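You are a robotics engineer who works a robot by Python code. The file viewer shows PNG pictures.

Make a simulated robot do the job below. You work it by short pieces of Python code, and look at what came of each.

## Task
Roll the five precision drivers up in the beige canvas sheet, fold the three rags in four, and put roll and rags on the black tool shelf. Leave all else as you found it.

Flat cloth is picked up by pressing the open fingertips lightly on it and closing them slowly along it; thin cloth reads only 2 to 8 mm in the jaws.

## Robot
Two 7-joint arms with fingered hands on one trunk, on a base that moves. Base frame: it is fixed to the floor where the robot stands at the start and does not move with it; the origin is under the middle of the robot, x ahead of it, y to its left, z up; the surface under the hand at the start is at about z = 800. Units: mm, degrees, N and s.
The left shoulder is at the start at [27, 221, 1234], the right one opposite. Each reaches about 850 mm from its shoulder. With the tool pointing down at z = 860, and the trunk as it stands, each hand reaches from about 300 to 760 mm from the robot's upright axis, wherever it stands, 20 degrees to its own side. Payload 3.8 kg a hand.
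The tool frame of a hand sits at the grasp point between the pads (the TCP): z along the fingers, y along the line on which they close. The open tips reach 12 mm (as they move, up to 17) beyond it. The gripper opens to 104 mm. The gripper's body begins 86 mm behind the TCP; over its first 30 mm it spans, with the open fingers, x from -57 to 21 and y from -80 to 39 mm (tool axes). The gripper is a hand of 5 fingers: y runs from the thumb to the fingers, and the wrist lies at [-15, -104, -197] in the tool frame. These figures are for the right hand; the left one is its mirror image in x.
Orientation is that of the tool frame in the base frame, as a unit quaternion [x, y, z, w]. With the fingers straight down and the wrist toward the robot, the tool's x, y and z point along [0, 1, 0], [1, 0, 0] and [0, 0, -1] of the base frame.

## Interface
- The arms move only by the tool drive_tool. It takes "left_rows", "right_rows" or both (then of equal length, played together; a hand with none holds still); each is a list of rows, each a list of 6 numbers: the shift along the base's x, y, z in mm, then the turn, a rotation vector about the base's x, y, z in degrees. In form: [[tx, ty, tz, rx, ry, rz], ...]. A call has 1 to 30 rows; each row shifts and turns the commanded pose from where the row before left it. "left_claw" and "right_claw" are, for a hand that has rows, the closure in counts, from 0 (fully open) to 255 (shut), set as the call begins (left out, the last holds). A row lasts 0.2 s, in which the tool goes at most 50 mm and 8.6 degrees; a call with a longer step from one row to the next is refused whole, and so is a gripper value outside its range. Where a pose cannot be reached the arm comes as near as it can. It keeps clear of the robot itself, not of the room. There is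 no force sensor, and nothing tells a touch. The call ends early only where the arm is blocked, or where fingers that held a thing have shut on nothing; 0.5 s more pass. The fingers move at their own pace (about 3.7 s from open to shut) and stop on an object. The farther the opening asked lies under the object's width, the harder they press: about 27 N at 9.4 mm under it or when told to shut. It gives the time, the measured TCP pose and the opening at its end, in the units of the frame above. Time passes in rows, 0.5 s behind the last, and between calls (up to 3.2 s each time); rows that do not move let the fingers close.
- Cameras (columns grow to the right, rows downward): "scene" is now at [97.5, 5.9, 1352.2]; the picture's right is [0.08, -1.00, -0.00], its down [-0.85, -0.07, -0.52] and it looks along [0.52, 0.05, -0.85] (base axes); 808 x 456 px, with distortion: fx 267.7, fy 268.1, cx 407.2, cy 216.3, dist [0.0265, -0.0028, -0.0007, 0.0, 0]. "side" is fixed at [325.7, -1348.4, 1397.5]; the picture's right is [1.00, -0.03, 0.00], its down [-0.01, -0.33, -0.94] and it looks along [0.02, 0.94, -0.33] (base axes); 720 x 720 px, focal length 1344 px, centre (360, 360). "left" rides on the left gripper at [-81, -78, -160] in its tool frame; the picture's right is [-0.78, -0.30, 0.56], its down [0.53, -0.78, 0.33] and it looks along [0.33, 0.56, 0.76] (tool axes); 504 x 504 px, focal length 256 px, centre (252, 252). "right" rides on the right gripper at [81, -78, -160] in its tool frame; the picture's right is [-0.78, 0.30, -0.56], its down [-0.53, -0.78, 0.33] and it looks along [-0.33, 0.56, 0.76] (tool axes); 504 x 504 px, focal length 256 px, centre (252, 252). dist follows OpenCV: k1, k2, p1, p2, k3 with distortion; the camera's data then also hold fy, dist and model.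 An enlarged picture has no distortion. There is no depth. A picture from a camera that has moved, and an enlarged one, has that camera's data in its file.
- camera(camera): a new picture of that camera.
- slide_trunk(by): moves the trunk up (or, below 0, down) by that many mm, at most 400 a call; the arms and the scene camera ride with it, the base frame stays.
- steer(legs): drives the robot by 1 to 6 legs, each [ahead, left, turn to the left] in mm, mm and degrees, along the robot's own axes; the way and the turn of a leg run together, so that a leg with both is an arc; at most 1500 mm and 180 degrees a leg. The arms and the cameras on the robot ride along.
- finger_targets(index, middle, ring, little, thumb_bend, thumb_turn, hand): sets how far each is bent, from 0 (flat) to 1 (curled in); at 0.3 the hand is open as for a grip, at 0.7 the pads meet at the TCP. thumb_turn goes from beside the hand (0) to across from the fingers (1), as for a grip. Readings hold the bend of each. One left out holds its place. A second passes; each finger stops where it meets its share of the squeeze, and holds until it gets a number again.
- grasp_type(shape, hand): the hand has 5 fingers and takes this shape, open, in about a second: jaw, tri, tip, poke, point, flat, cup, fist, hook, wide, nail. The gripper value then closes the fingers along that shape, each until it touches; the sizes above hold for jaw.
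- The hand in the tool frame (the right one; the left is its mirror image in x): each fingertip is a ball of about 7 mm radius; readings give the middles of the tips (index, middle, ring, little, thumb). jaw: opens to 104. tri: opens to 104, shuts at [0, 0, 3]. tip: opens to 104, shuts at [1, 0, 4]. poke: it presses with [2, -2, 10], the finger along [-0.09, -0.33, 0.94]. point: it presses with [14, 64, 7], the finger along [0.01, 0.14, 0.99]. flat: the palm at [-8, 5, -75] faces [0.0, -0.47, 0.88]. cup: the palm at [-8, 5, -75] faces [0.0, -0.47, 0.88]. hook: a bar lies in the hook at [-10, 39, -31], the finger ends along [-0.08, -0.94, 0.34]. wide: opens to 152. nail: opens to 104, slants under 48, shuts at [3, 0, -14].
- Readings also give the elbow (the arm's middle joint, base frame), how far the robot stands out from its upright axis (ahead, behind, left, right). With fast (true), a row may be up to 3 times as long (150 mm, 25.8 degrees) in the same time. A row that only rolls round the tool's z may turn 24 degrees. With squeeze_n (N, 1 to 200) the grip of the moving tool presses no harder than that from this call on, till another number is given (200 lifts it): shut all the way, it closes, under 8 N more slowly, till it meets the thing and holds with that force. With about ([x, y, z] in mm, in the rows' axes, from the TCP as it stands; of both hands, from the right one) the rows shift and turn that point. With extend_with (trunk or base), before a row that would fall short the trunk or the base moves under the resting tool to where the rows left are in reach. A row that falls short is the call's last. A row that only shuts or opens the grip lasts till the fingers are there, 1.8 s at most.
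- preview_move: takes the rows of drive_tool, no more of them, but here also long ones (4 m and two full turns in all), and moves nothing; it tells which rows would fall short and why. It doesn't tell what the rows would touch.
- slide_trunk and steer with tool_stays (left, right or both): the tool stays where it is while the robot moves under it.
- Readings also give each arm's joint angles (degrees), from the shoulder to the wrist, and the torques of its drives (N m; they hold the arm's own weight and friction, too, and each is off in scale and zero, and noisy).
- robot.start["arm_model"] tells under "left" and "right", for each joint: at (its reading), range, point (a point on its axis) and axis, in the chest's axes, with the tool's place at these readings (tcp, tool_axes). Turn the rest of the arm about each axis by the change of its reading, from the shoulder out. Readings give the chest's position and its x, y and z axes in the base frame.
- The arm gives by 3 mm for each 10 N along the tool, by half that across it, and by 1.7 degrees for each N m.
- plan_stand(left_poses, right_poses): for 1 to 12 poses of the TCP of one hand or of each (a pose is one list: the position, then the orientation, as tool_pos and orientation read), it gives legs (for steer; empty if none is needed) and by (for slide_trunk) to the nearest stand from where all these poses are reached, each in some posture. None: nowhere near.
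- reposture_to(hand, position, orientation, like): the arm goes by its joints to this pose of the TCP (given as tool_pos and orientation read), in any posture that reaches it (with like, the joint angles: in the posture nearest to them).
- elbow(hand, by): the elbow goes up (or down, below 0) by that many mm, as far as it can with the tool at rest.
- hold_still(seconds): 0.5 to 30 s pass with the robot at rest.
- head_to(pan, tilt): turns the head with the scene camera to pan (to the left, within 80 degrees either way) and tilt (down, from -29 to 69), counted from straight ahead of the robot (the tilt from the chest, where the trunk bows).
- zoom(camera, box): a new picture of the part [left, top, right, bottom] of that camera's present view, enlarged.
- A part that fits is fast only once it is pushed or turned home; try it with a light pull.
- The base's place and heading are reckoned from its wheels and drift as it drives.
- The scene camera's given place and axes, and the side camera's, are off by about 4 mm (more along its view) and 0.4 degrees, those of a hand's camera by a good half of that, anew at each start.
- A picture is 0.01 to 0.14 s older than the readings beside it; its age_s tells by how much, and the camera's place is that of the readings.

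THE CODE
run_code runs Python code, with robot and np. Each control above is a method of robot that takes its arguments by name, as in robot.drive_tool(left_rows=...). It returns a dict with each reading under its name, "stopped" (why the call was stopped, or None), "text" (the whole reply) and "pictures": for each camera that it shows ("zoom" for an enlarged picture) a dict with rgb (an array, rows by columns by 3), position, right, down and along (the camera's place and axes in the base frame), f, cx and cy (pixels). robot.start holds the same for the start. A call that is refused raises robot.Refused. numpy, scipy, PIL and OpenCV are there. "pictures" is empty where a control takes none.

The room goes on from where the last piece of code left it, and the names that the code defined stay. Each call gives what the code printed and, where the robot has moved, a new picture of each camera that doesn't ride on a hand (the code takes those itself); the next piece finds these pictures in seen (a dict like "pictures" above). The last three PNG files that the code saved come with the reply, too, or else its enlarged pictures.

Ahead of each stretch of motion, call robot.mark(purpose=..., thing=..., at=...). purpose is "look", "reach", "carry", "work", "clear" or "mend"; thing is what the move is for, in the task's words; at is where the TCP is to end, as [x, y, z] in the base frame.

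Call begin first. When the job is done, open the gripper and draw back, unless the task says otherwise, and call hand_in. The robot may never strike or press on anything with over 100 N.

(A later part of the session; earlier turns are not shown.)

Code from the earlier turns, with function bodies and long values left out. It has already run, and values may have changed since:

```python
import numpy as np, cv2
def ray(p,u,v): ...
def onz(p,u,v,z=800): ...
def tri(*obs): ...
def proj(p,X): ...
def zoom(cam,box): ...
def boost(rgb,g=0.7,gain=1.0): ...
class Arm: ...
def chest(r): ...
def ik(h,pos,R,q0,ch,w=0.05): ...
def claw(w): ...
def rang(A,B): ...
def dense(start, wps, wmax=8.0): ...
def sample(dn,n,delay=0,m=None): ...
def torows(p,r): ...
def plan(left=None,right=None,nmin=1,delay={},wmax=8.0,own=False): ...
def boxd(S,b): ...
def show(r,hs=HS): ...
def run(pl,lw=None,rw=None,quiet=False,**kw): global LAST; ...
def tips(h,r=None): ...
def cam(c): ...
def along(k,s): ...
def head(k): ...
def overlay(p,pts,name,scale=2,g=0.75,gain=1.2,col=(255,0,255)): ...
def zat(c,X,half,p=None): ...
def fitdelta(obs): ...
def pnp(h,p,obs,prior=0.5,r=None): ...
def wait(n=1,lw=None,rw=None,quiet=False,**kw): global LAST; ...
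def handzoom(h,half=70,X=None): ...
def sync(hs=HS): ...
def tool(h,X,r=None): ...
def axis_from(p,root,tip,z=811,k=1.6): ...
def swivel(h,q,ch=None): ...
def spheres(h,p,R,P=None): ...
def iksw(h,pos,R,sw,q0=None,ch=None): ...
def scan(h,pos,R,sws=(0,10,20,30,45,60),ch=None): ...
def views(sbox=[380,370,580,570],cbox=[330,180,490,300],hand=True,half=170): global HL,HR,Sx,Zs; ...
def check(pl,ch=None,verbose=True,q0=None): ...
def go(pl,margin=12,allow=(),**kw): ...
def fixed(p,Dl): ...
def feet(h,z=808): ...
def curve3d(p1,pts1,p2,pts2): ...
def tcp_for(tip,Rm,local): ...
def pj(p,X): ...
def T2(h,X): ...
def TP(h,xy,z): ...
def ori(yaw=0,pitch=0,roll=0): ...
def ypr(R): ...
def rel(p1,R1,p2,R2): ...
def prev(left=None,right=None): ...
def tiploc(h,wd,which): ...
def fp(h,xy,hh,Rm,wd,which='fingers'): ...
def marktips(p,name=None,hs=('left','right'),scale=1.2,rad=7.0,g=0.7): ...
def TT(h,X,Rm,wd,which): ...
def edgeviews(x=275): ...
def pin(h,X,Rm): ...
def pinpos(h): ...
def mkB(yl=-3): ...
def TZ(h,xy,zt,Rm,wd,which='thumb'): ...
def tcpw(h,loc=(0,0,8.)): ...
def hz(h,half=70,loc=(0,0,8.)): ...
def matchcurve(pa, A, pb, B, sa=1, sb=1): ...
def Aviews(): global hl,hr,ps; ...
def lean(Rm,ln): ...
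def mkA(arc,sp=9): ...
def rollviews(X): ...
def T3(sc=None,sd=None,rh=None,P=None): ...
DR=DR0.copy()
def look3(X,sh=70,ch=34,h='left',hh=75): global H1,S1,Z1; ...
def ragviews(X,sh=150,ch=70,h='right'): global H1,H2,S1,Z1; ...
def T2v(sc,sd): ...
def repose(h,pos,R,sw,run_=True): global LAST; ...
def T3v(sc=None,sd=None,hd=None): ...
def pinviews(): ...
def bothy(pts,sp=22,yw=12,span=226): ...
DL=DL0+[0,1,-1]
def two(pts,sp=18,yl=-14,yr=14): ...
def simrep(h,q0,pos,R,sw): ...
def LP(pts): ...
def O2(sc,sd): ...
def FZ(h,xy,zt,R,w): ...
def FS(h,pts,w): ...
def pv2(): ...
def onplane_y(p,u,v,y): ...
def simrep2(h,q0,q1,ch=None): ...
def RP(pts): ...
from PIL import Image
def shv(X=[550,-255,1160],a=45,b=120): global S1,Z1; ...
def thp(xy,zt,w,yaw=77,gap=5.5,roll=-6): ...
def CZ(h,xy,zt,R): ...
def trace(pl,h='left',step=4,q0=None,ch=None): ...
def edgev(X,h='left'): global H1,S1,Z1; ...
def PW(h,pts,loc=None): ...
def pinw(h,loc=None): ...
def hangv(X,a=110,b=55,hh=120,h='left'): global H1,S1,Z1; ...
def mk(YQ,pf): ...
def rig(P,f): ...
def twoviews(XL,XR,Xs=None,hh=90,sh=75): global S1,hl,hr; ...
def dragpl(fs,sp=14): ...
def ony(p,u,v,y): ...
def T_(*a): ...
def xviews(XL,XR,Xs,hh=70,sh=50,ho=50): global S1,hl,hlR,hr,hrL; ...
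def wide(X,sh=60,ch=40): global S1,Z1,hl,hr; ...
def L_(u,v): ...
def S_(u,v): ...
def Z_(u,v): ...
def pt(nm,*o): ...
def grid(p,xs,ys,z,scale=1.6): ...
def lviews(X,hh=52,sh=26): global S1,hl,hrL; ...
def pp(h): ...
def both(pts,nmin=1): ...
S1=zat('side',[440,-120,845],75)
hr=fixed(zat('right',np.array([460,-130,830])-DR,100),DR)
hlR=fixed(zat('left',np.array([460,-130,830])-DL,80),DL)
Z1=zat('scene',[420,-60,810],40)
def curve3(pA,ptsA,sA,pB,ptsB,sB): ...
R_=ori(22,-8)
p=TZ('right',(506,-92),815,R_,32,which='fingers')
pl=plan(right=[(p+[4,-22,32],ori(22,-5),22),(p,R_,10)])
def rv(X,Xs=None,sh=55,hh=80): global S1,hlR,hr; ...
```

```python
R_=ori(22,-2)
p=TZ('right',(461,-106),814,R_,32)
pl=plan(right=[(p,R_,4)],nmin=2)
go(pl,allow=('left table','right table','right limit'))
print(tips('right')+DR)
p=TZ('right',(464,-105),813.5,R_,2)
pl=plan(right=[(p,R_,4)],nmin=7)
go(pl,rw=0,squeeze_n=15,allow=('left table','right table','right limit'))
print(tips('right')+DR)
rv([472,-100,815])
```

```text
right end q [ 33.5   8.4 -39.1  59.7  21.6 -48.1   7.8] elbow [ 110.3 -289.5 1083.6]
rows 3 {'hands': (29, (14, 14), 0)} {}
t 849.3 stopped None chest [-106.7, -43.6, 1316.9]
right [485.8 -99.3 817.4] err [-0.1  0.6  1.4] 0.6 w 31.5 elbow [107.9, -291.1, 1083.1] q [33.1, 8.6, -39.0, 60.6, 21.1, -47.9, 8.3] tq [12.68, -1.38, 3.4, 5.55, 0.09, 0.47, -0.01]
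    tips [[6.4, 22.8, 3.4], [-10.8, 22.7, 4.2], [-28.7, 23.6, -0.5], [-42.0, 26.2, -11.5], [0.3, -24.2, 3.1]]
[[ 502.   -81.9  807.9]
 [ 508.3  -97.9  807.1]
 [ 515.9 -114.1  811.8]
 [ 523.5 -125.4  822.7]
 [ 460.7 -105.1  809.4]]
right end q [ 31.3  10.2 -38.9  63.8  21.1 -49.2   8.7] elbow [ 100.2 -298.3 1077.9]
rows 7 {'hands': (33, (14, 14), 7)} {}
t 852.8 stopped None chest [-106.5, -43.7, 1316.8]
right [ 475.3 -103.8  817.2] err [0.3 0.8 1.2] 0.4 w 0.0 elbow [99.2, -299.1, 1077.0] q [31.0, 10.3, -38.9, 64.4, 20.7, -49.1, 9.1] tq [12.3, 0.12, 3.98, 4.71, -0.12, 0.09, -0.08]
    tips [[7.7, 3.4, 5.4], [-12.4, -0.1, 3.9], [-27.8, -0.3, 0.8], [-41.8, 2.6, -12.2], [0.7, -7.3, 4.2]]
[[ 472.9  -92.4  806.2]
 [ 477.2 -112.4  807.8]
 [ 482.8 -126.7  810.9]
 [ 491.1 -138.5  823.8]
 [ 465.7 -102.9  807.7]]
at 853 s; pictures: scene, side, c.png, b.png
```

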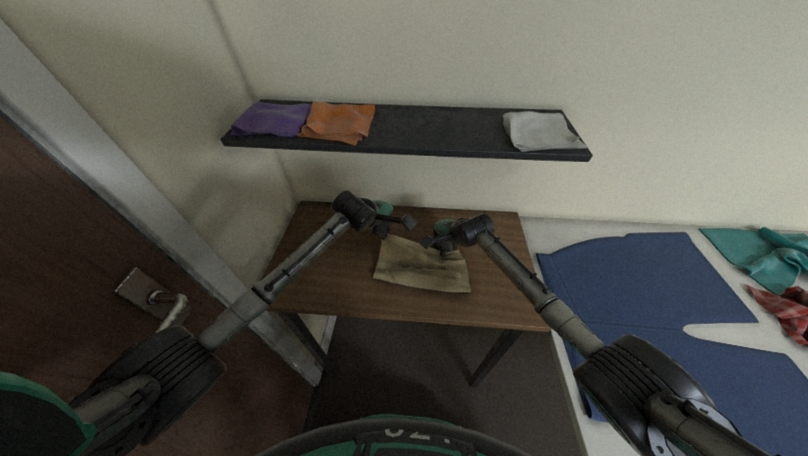

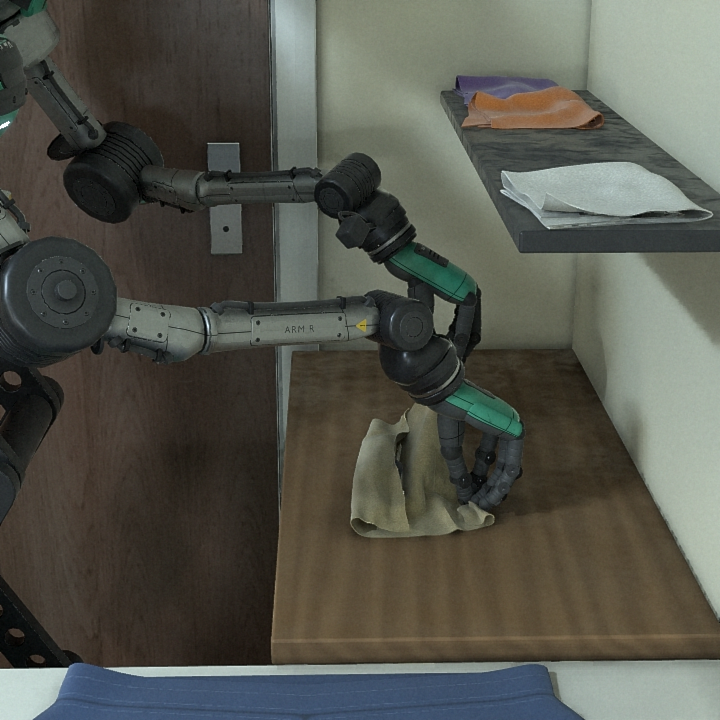

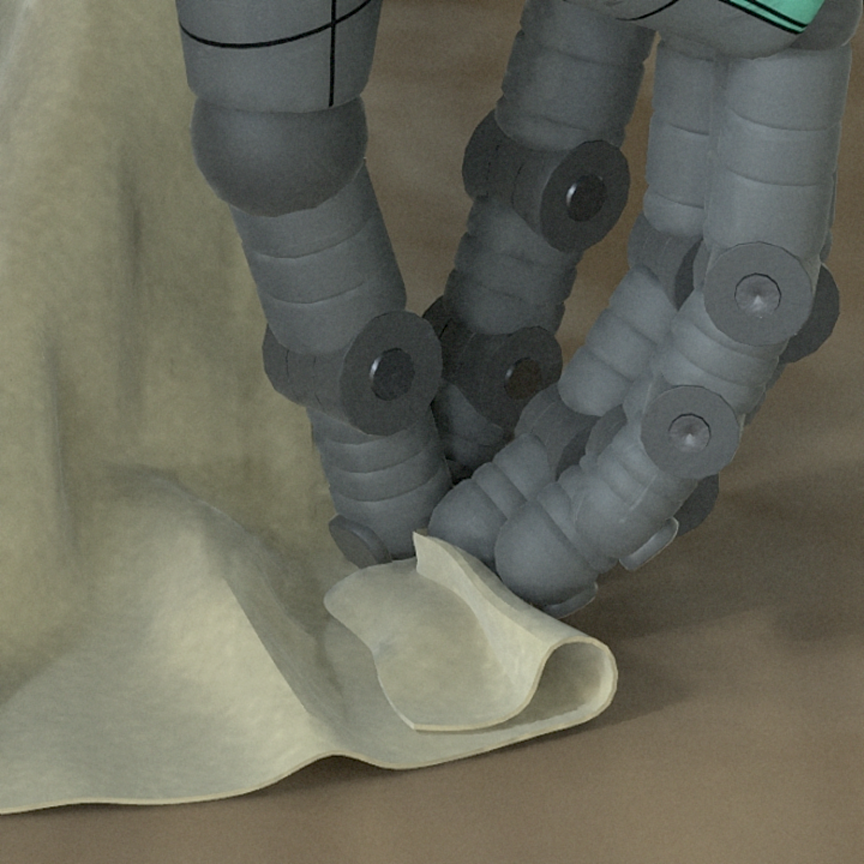

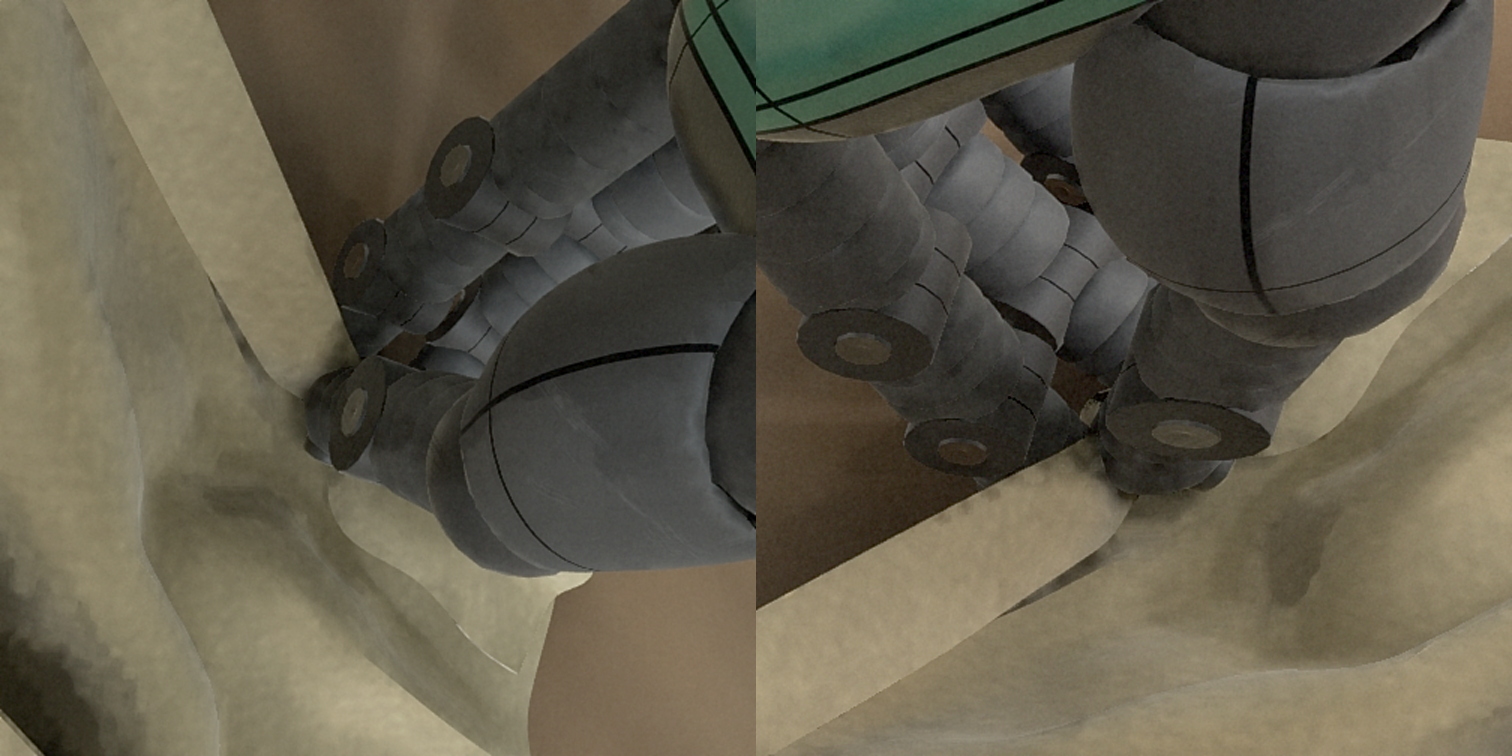

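```python
robot.mark(purpose='work',thing='beige canvas sheet',at=[470,-112,845])
print(pp('right'),pp('left'))
pl=both([((455,58,893),(466,-108,836),2,-2,-10,28,8)])
pl={'right':pl['right']}
go(pl,allow=('left table','right table','right limit'))
print(tips('right')+DR)
rv([466,-108,830],sh=65)
```

```text
[ 469.6 -102.7  806.6] [455.  58. 893.]
right end q [ 31.7  13.9 -39.   70.2  27.8 -53.4   1.9] elbow [ 100.5 -317.2 1081.3]
rows 5 {'hands': (16, (14, 14), 5)} {}
t 854.1 stopped None chest [-106.3, -43.9, 1316.8]
right [ 470.5 -109.7  844.8] err [-0.8 -0.2 -0.6] 0.3 w 0.0 elbow [99.2, -317.9, 1081.0] q [31.4, 14.0, -38.9, 70.6, 27.6, -53.3, 2.0] tq [14.63, -1.13, 5.33, 6.47, 0.25, 0.77, 0.03]
    tips [[7.7, 3.4, 5.4], [-12.4, -0.1, 3.9], [-27.8, -0.3, 0.8], [-41.8, 2.6, -12.2], [0.7, -7.3, 4.2]]
[[ 467.2  -98.4  833.8]
 [ 473.6 -117.8  835.4]
 [ 480.8 -131.4  838.5]
 [ 490.2 -142.2  851.4]
 [ 461.1 -109.6  835.3]]
at 854 s; pictures: scene, side, c.png, b.png
```

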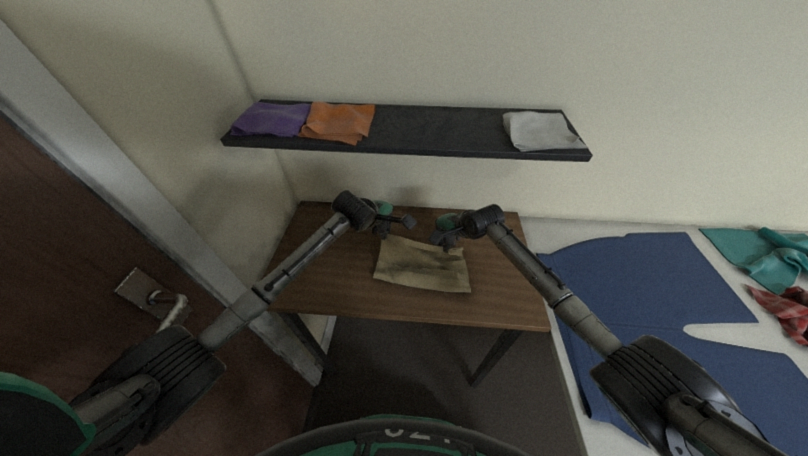

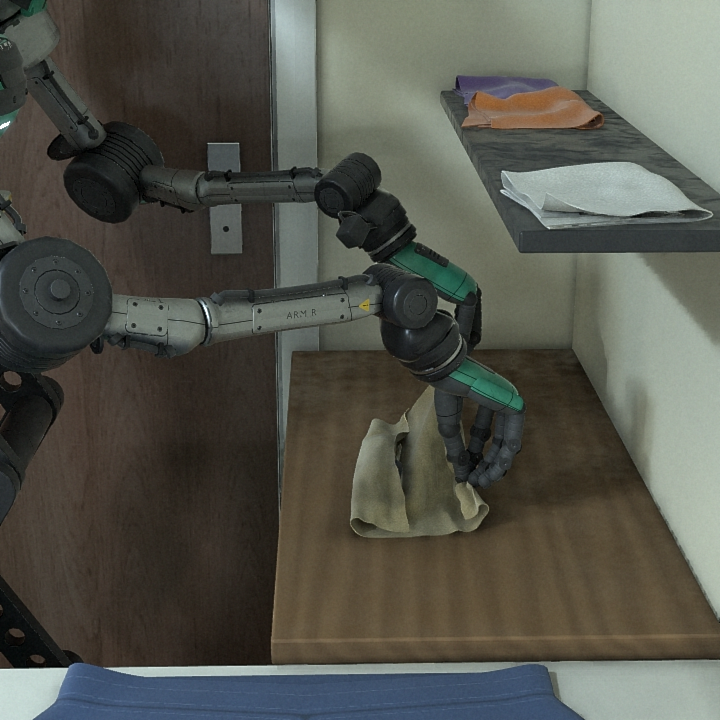

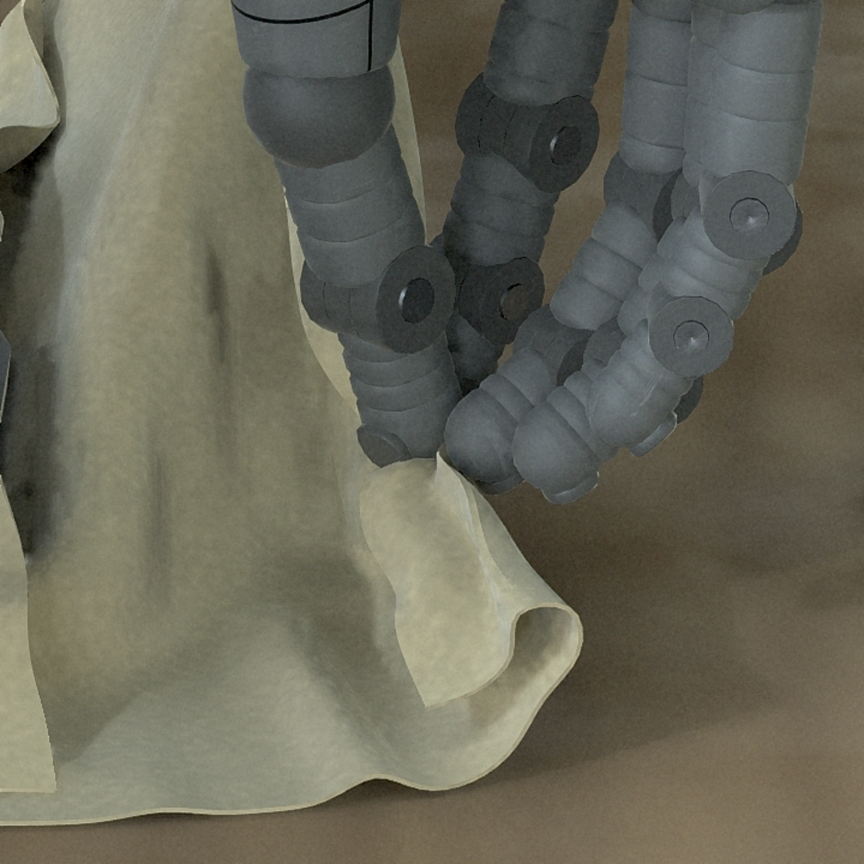

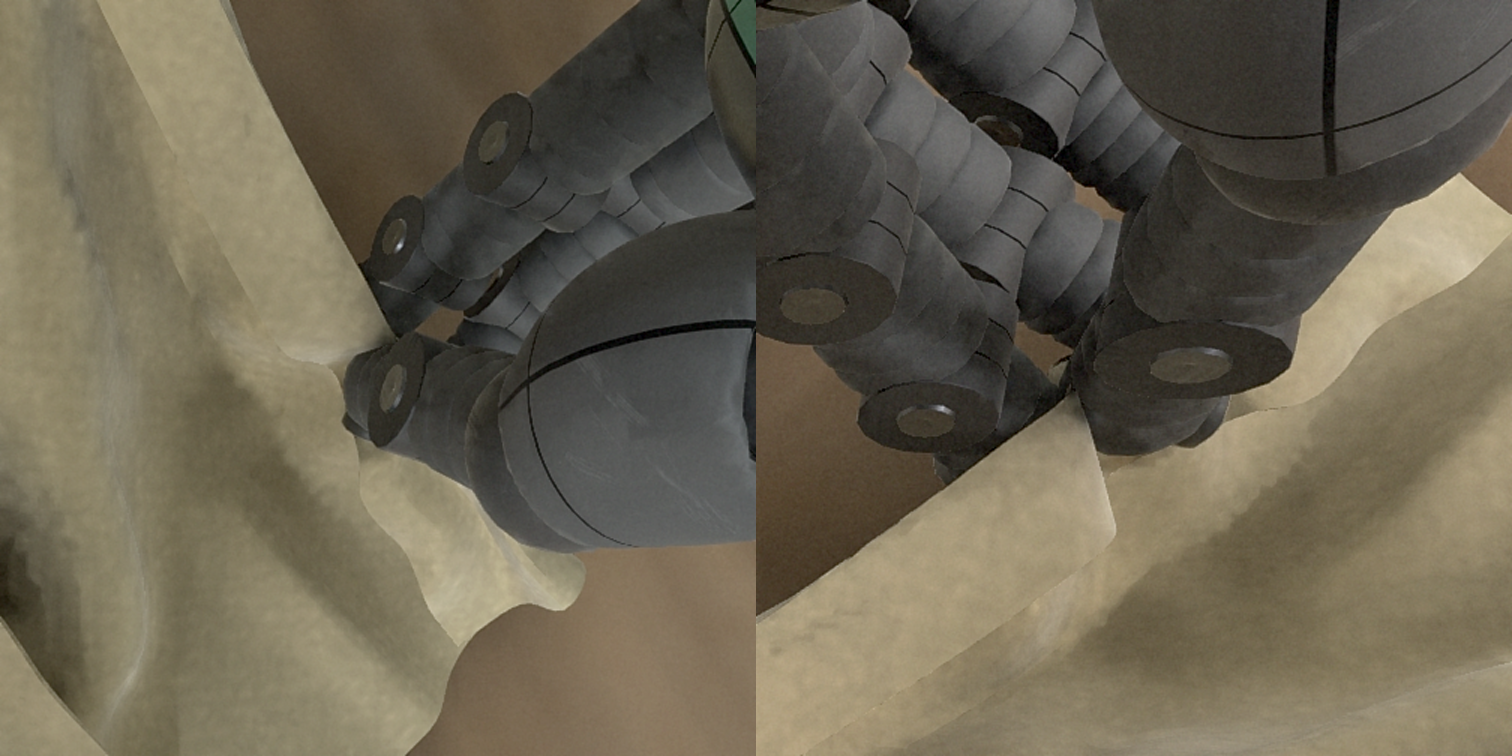

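```python
pts=[((450,58,888),(452,-117,860),4,2,-10,35,14),((410,58,888),(415,-122,876),10,8,-10,36,16),((350,58,882),(365,-122,872),22,18,-10,36,16)]
pl=both(pts); r=check(pl)
trace(pl,'left',2); trace(pl,'right',2)
```

```text
left end q [ -6.   27.4 -33.9 114.4 -19.9 -44.   46.1] elbow [ -73.3  297.1 1048.7]
right end q [  3.8  32.2 -31.9 105.9  29.9 -35.2  -1.5] elbow [ -28.5 -407.5 1062.7]
rows 9 {'hands': (15, (14, 14), 1), 'left lever': (10, 16, 3), 'left leftwall': (32, 16, 9)} {'q2': (np.float64(19.6), 0)}
0 [456.  48. 902.] E [  72.  258. 1071.] q [ 25.  20. -37.  90.  13. -64.  28.] sw 34
2 [439.  48. 897.] E [  47.  269. 1062.] q [ 20.  22. -37.  96.   8. -60.  31.] sw 34
4 [412.  48. 897.] E [  15.  282. 1055.] q [ 13.  25. -36. 103.   2. -57.  35.] sw 33
6 [384.  48. 895.] E [ -23.  293. 1050.] q [  5.  27. -36. 109.  -6. -52.  39.] sw 32
8 [357.  48. 892.] E [ -63.  297. 1049.] q [ -4.  27. -34. 114. -17. -46.  45.] sw 28
9 [350.  48. 891.] E [ -73.  297. 1049.] q [ -6.  27. -34. 114. -20. -44.  46.] sw 27
0 [ 471. -110.  845.] E [ 101. -317. 1081.] q [ 32.  14. -39.  70.  28. -53.   2.] sw 34
2 [ 463. -116.  863.] E [  90. -339. 1079.] q [ 30.  18. -38.  77.  33. -53.  -3.] sw 36
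4 [ 439. -122.  881.] E [  62. -367. 1073.] q [ 24.  24. -37.  88.  35. -51.  -4.] sw 38
6 [ 408. -124.  886.] E [  24. -389. 1066.] q [ 16.  28. -35.  98.  33. -46.  -3.] sw 39
8 [ 377. -124.  884.] E [ -18. -404. 1063.] q [  6.  32. -32. 105.  31. -38.  -2.] sw 40
9 [ 369. -124.  882.] E [ -29. -407. 1063.] q [  4.  32. -32. 106.  30. -35.  -2.] sw 40
at 854 s; pictures: none, as the robot has not moved
```

```python
robot.mark(purpose='work',thing='beige canvas sheet',at=[350,48,890])
LAST=robot.elbow(hand='left',by=-12); show(LAST,['left'])
pts=[((450,58,886),(452,-117,860),4,2,-10,36,14),((410,58,886),(415,-122,876),10,8,-10,37,16),((352,58,882),(368,-122,873),22,18,-10,37,16)]
pl=both(pts)
go(pl,allow=('left table','right table','right limit'))
wide([385,-50,840],sh=70)
```

```text
t 854.9 stopped None chest [-106.5, -44.3, 1317.0]
left [455.8  47.2 900.3] err [-0.6 -0.8 -1.7] 0.2 w 0.0 elbow [63.1, 241.1, 1061.0] q [22.5, 15.7, -32.0, 90.0, 9.8, -64.3, 23.6] tq [12.28, 0.17, 3.14, 6.81, -0.35, 0.61, 0.01]
    tips [[-4.1, 7.8, 4.8], [9.6, 3.5, 4.5], [27.7, -0.5, -0.4], [42.7, 1.5, -12.8], [-0.6, -5.7, 4.5]]
left end q [ -9.1  22.4 -29.3 114.1 -18.3 -42.1  38.7] elbow [ -87.8  274.8 1040.9]
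right end q [  4.8  32.3 -32.2 105.1  32.2 -35.2  -3.6] elbow [ -24.4 -408.4 1063.8]
rows 9 {'hands': (14, (14, 14), 1), 'left lever': (28, 16, 3)} {'q2': (np.float64(15.9), 0)}
t 857.2 stopped None chest [-106.3, -44.0, 1317.0]
left [351.1  47.7 889.1] err [-0.9 -0.6 -1.6] 0.3 w 0.0 elbow [-88.0, 274.9, 1040.9] q [-9.1, 22.4, -29.7, 114.0, -19.1, -42.3, 39.2] tq [5.69, 0.7, 2.23, 6.89, -0.35, 0.59, -0.09]
    tips [[-4.1, 7.8, 4.8], [9.6, 3.5, 4.5], [27.7, -0.5, -0.4], [42.7, 1.5, -12.8], [-0.6, -5.7, 4.5]]
right [ 370.7 -124.1  882.7] err [-1.1 -0.1 -0.5] 0.3 w 0.0 elbow [-24.1, -410.0, 1066.0] q [5.0, 32.9, -32.6, 105.1, 32.8, -35.0, -3.5] tq [8.81, 2.56, 6.11, 7.06, 0.09, 0.99, 0.02]
    tips [[7.7, 3.4, 5.4], [-12.4, -0.1, 3.9], [-27.8, -0.3, 0.8], [-41.8, 2.6, -12.2], [0.7, -7.3, 4.2]]
at 857 s; pictures: scene, side, a.png, b.png, c.png
```

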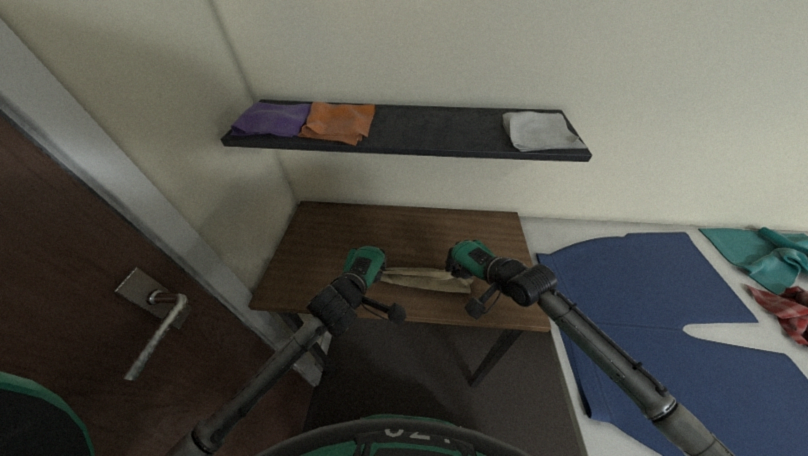

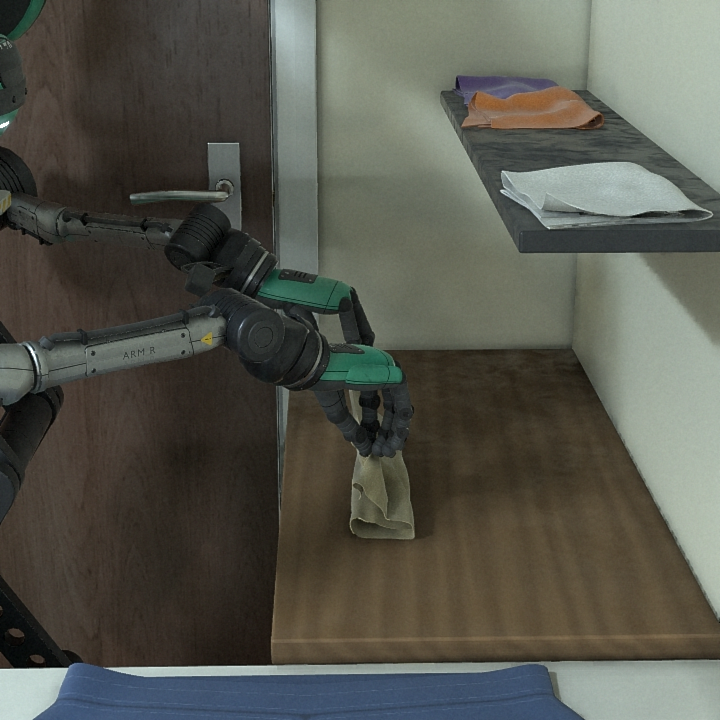

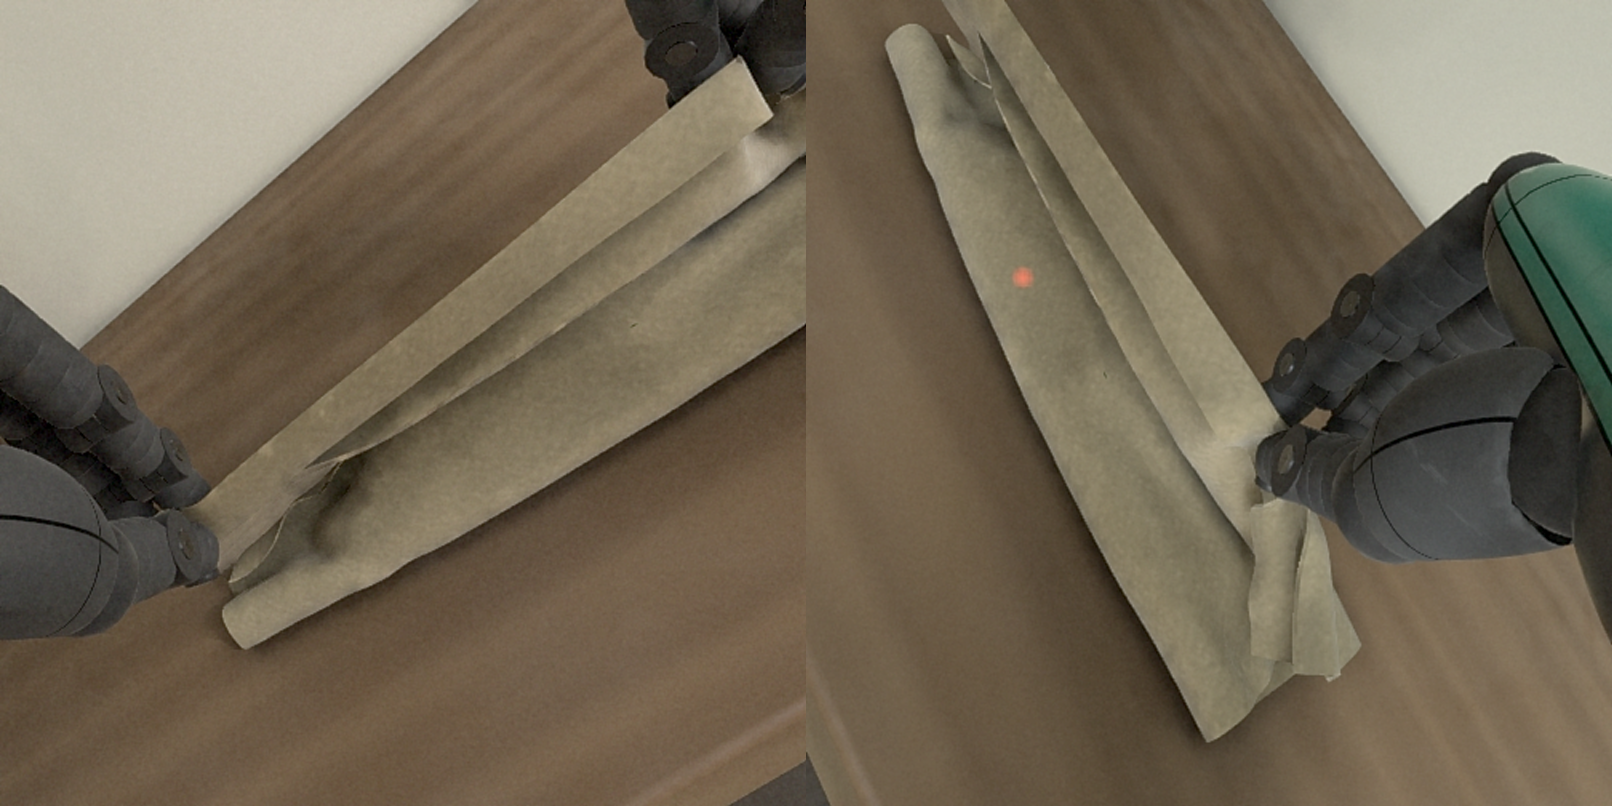

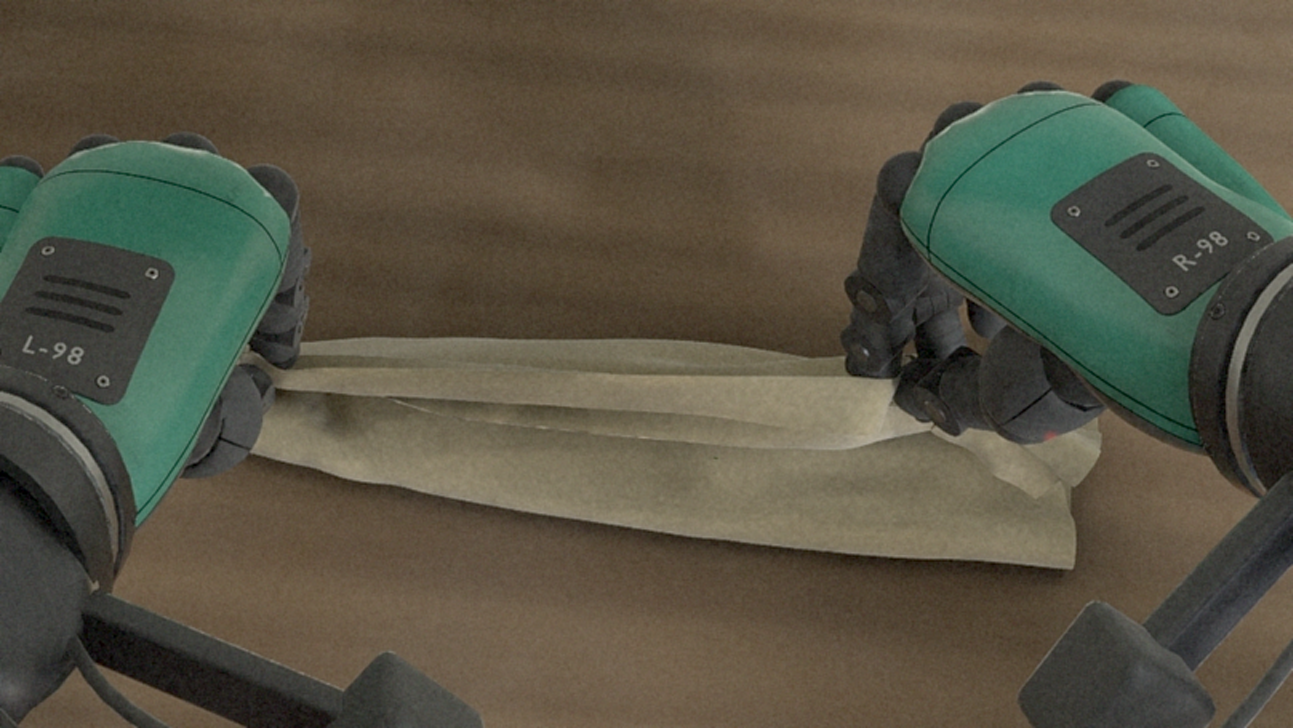

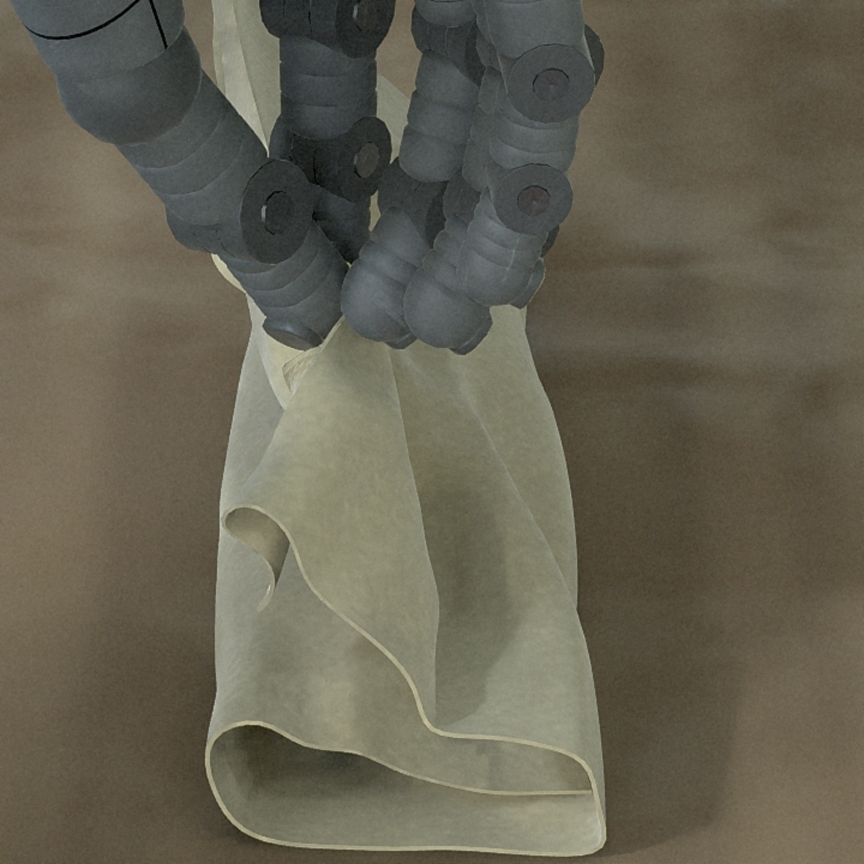

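```python
robot.mark(purpose='work',thing='beige canvas sheet',at=[318,48,858])
pts=[((330,58,872),(348,-122,864),26,22,-10,37,10),((316,58,852),(334,-122,848),30,26,-10,36,10)]
pl=both(pts)
go(pl,allow=('left table','right table','right limit'))
wide([365,-50,830],sh=70)
```

```text
left end q [-22.8  15.5 -23.8 111.3 -40.1 -23.7  48.3] elbow [-154.9  243.8 1045. ]
right end q [ -5.9  33.6 -30.9 105.7  28.8 -18.8  -4.7] elbow [ -71.2 -413.9 1063.7]
rows 6 {} {'q2': (np.float64(15.5), 6)}
t 858.8 stopped None chest [-106.4, -43.9, 1317.0]
left [314.8  48.3 858.5] err [-0.7 -0.  -2. ] 0.2 w 0.0 elbow [-154.9, 241.8, 1044.9] q [-22.8, 15.2, -23.8, 111.0, -40.9, -23.7, 48.8] tq [2.14, 0.15, 0.58, 7.39, -0.37, 0.62, -0.09]
    tips [[-4.1, 7.8, 4.8], [9.6, 3.5, 4.5], [27.7, -0.5, -0.4], [42.7, 1.5, -12.8], [-0.6, -5.7, 4.5]]
right [ 336.5 -123.9  857.6] err [-0.8  0.5 -0.8] 0.2 w 0.0 elbow [-71.0, -414.0, 1063.9] q [-5.9, 33.5, -30.9, 105.7, 28.6, -19.0, -4.5] tq [7.46, 2.32, 4.77, 6.99, 0.18, 1.05, 0.05]
    tips [[7.7, 3.4, 5.4], [-12.4, -0.1, 3.9], [-27.8, -0.3, 0.8], [-41.8, 2.6, -12.2], [0.7, -7.3, 4.2]]
at 859 s; pictures: scene, side, a.png, b.png, c.png
```

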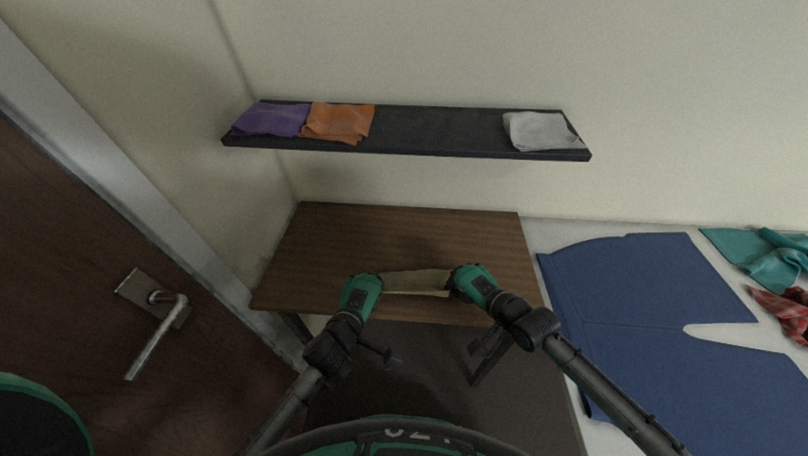

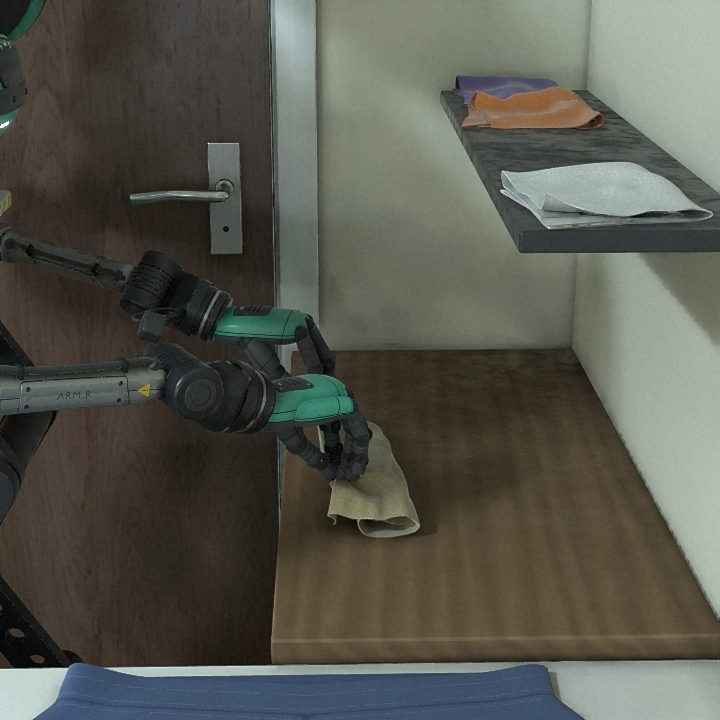

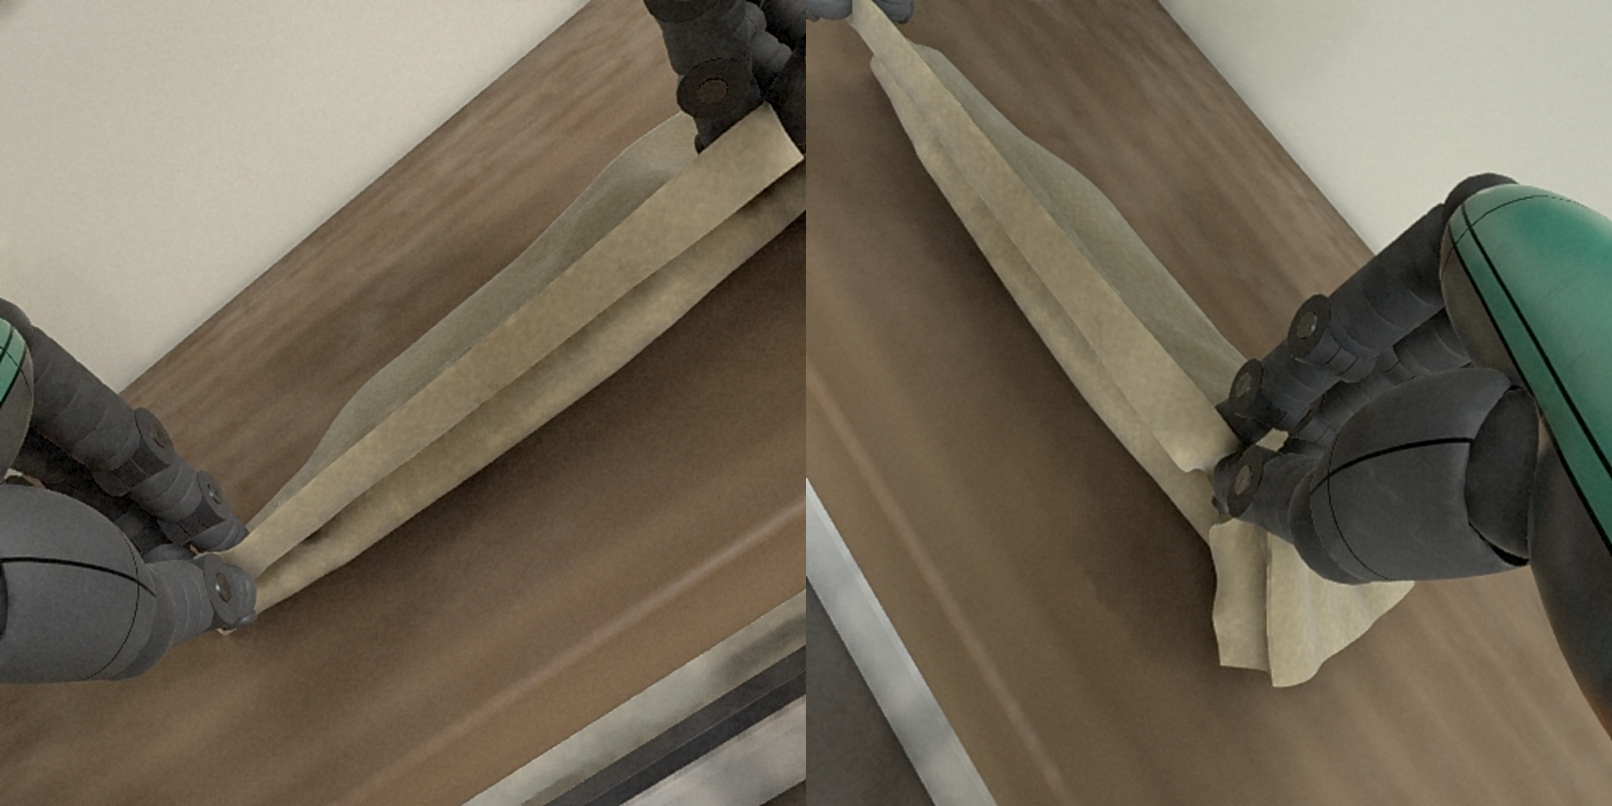

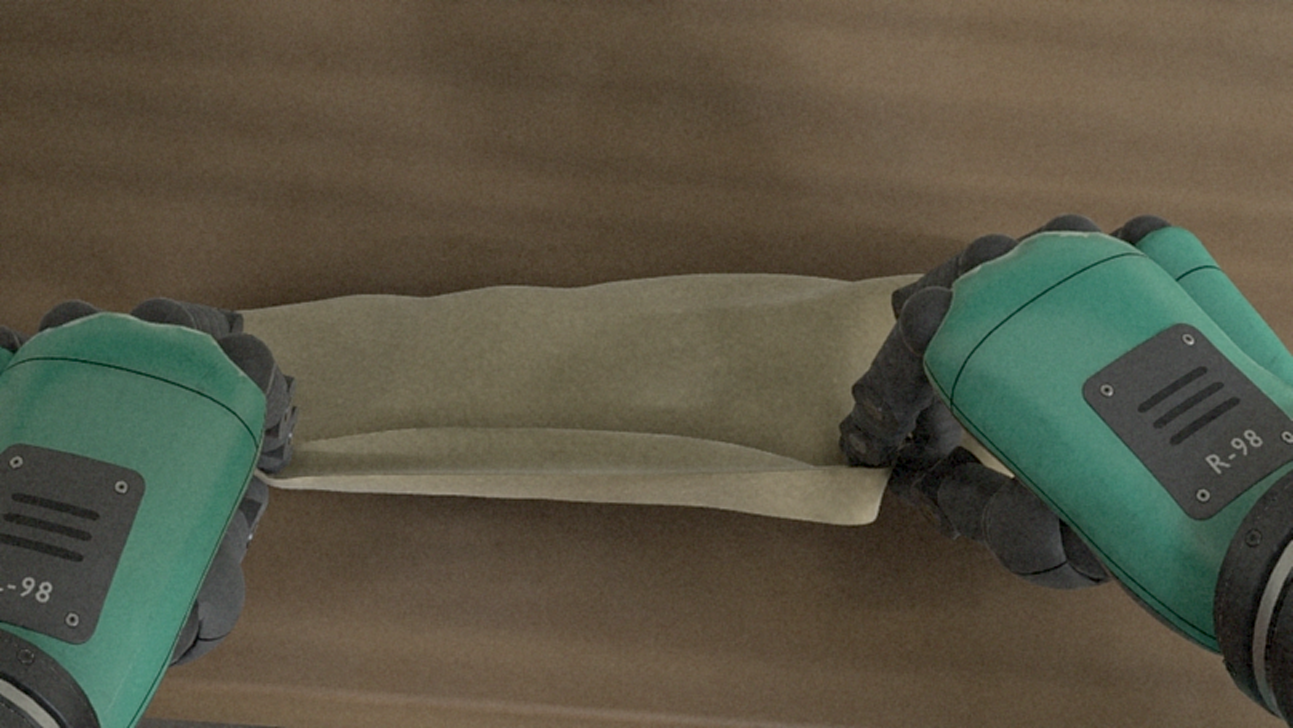

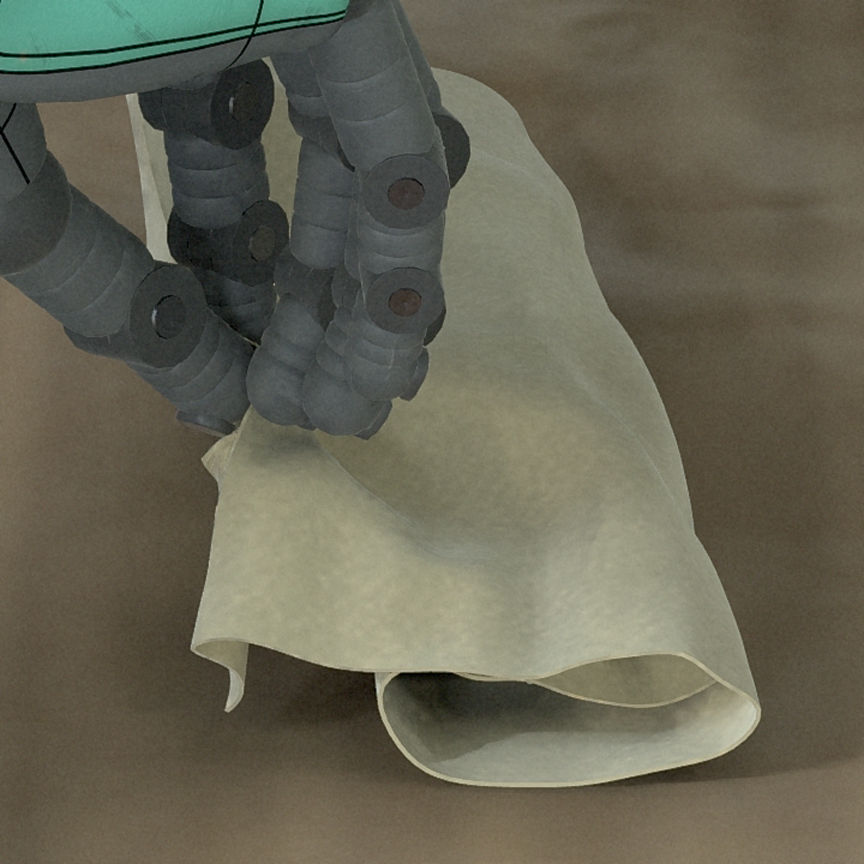

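```python
robot.mark(purpose='work',thing='beige canvas sheet',at=[318,48,828])
pts=[((318,58,836),(332,-122,836),33,29,-12,30,8),((316,58,820),(326,-122,821),35,32,-13,26,6)]
pl=both(pts)
go(pl,allow=('left table','right table','right limit'))
wide([355,-50,820],sh=70)
print(tips('right')+DR);print(tips('left')+DL)
```

```text
left end q [-25.7   5.6 -15.3 102.  -51.4  -4.7  50.5] elbow [-170.8  198.  1043.2]
right end q [-16.7  19.3 -22.2 101.3  16.7  -8.7  -6.5] elbow [-125.1 -350.8 1042.1]
rows 6 {} {'q2': (np.float64(5.6), 6)}
t 860.5 stopped None chest [-106.5, -43.8, 1317.0]
left [314.6  48.  826.7] err [-0.7 -0.5 -1.6] 0.3 w 0.0 elbow [-170.0, 198.9, 1043.0] q [-25.6, 5.8, -15.5, 101.8, -52.5, -4.9, 51.5] tq [1.49, -1.08, -0.18, 7.02, -0.1, 0.73, -0.11]
    tips [[-4.1, 7.8, 4.8], [9.6, 3.5, 4.5], [27.7, -0.5, -0.4], [42.7, 1.5, -12.8], [-0.6, -5.7, 4.5]]
right [ 327.9 -124.9  830.8] err [-1.  -0.1 -0.7] 0.1 w 0.0 elbow [-125.3, -352.0, 1041.9] q [-16.8, 19.4, -22.3, 101.3, 16.0, -8.7, -5.7] tq [5.08, -0.08, 2.48, 8.06, 0.23, 1.16, 0.03]
    tips [[7.7, 3.4, 5.4], [-12.4, -0.1, 3.9], [-27.8, -0.3, 0.8], [-41.8, 2.6, -12.2], [0.7, -7.3, 4.2]]
[[ 327.2 -112.5  822.5]
 [ 332.6 -132.2  821.9]
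 [ 337.8 -146.8  824.5]
 [ 340.  -161.3  837.1]
 [ 321.5 -123.   817.9]]
[[321.1  51.9 822.2]
 [320.6  66.1 820.1]
 [318.8  85.1 821.9]
 [316.8 100.9 833.3]
 [310.9  57.9 814.7]]
at 860 s; pictures: scene, side, a.png, b.png, c.png
```

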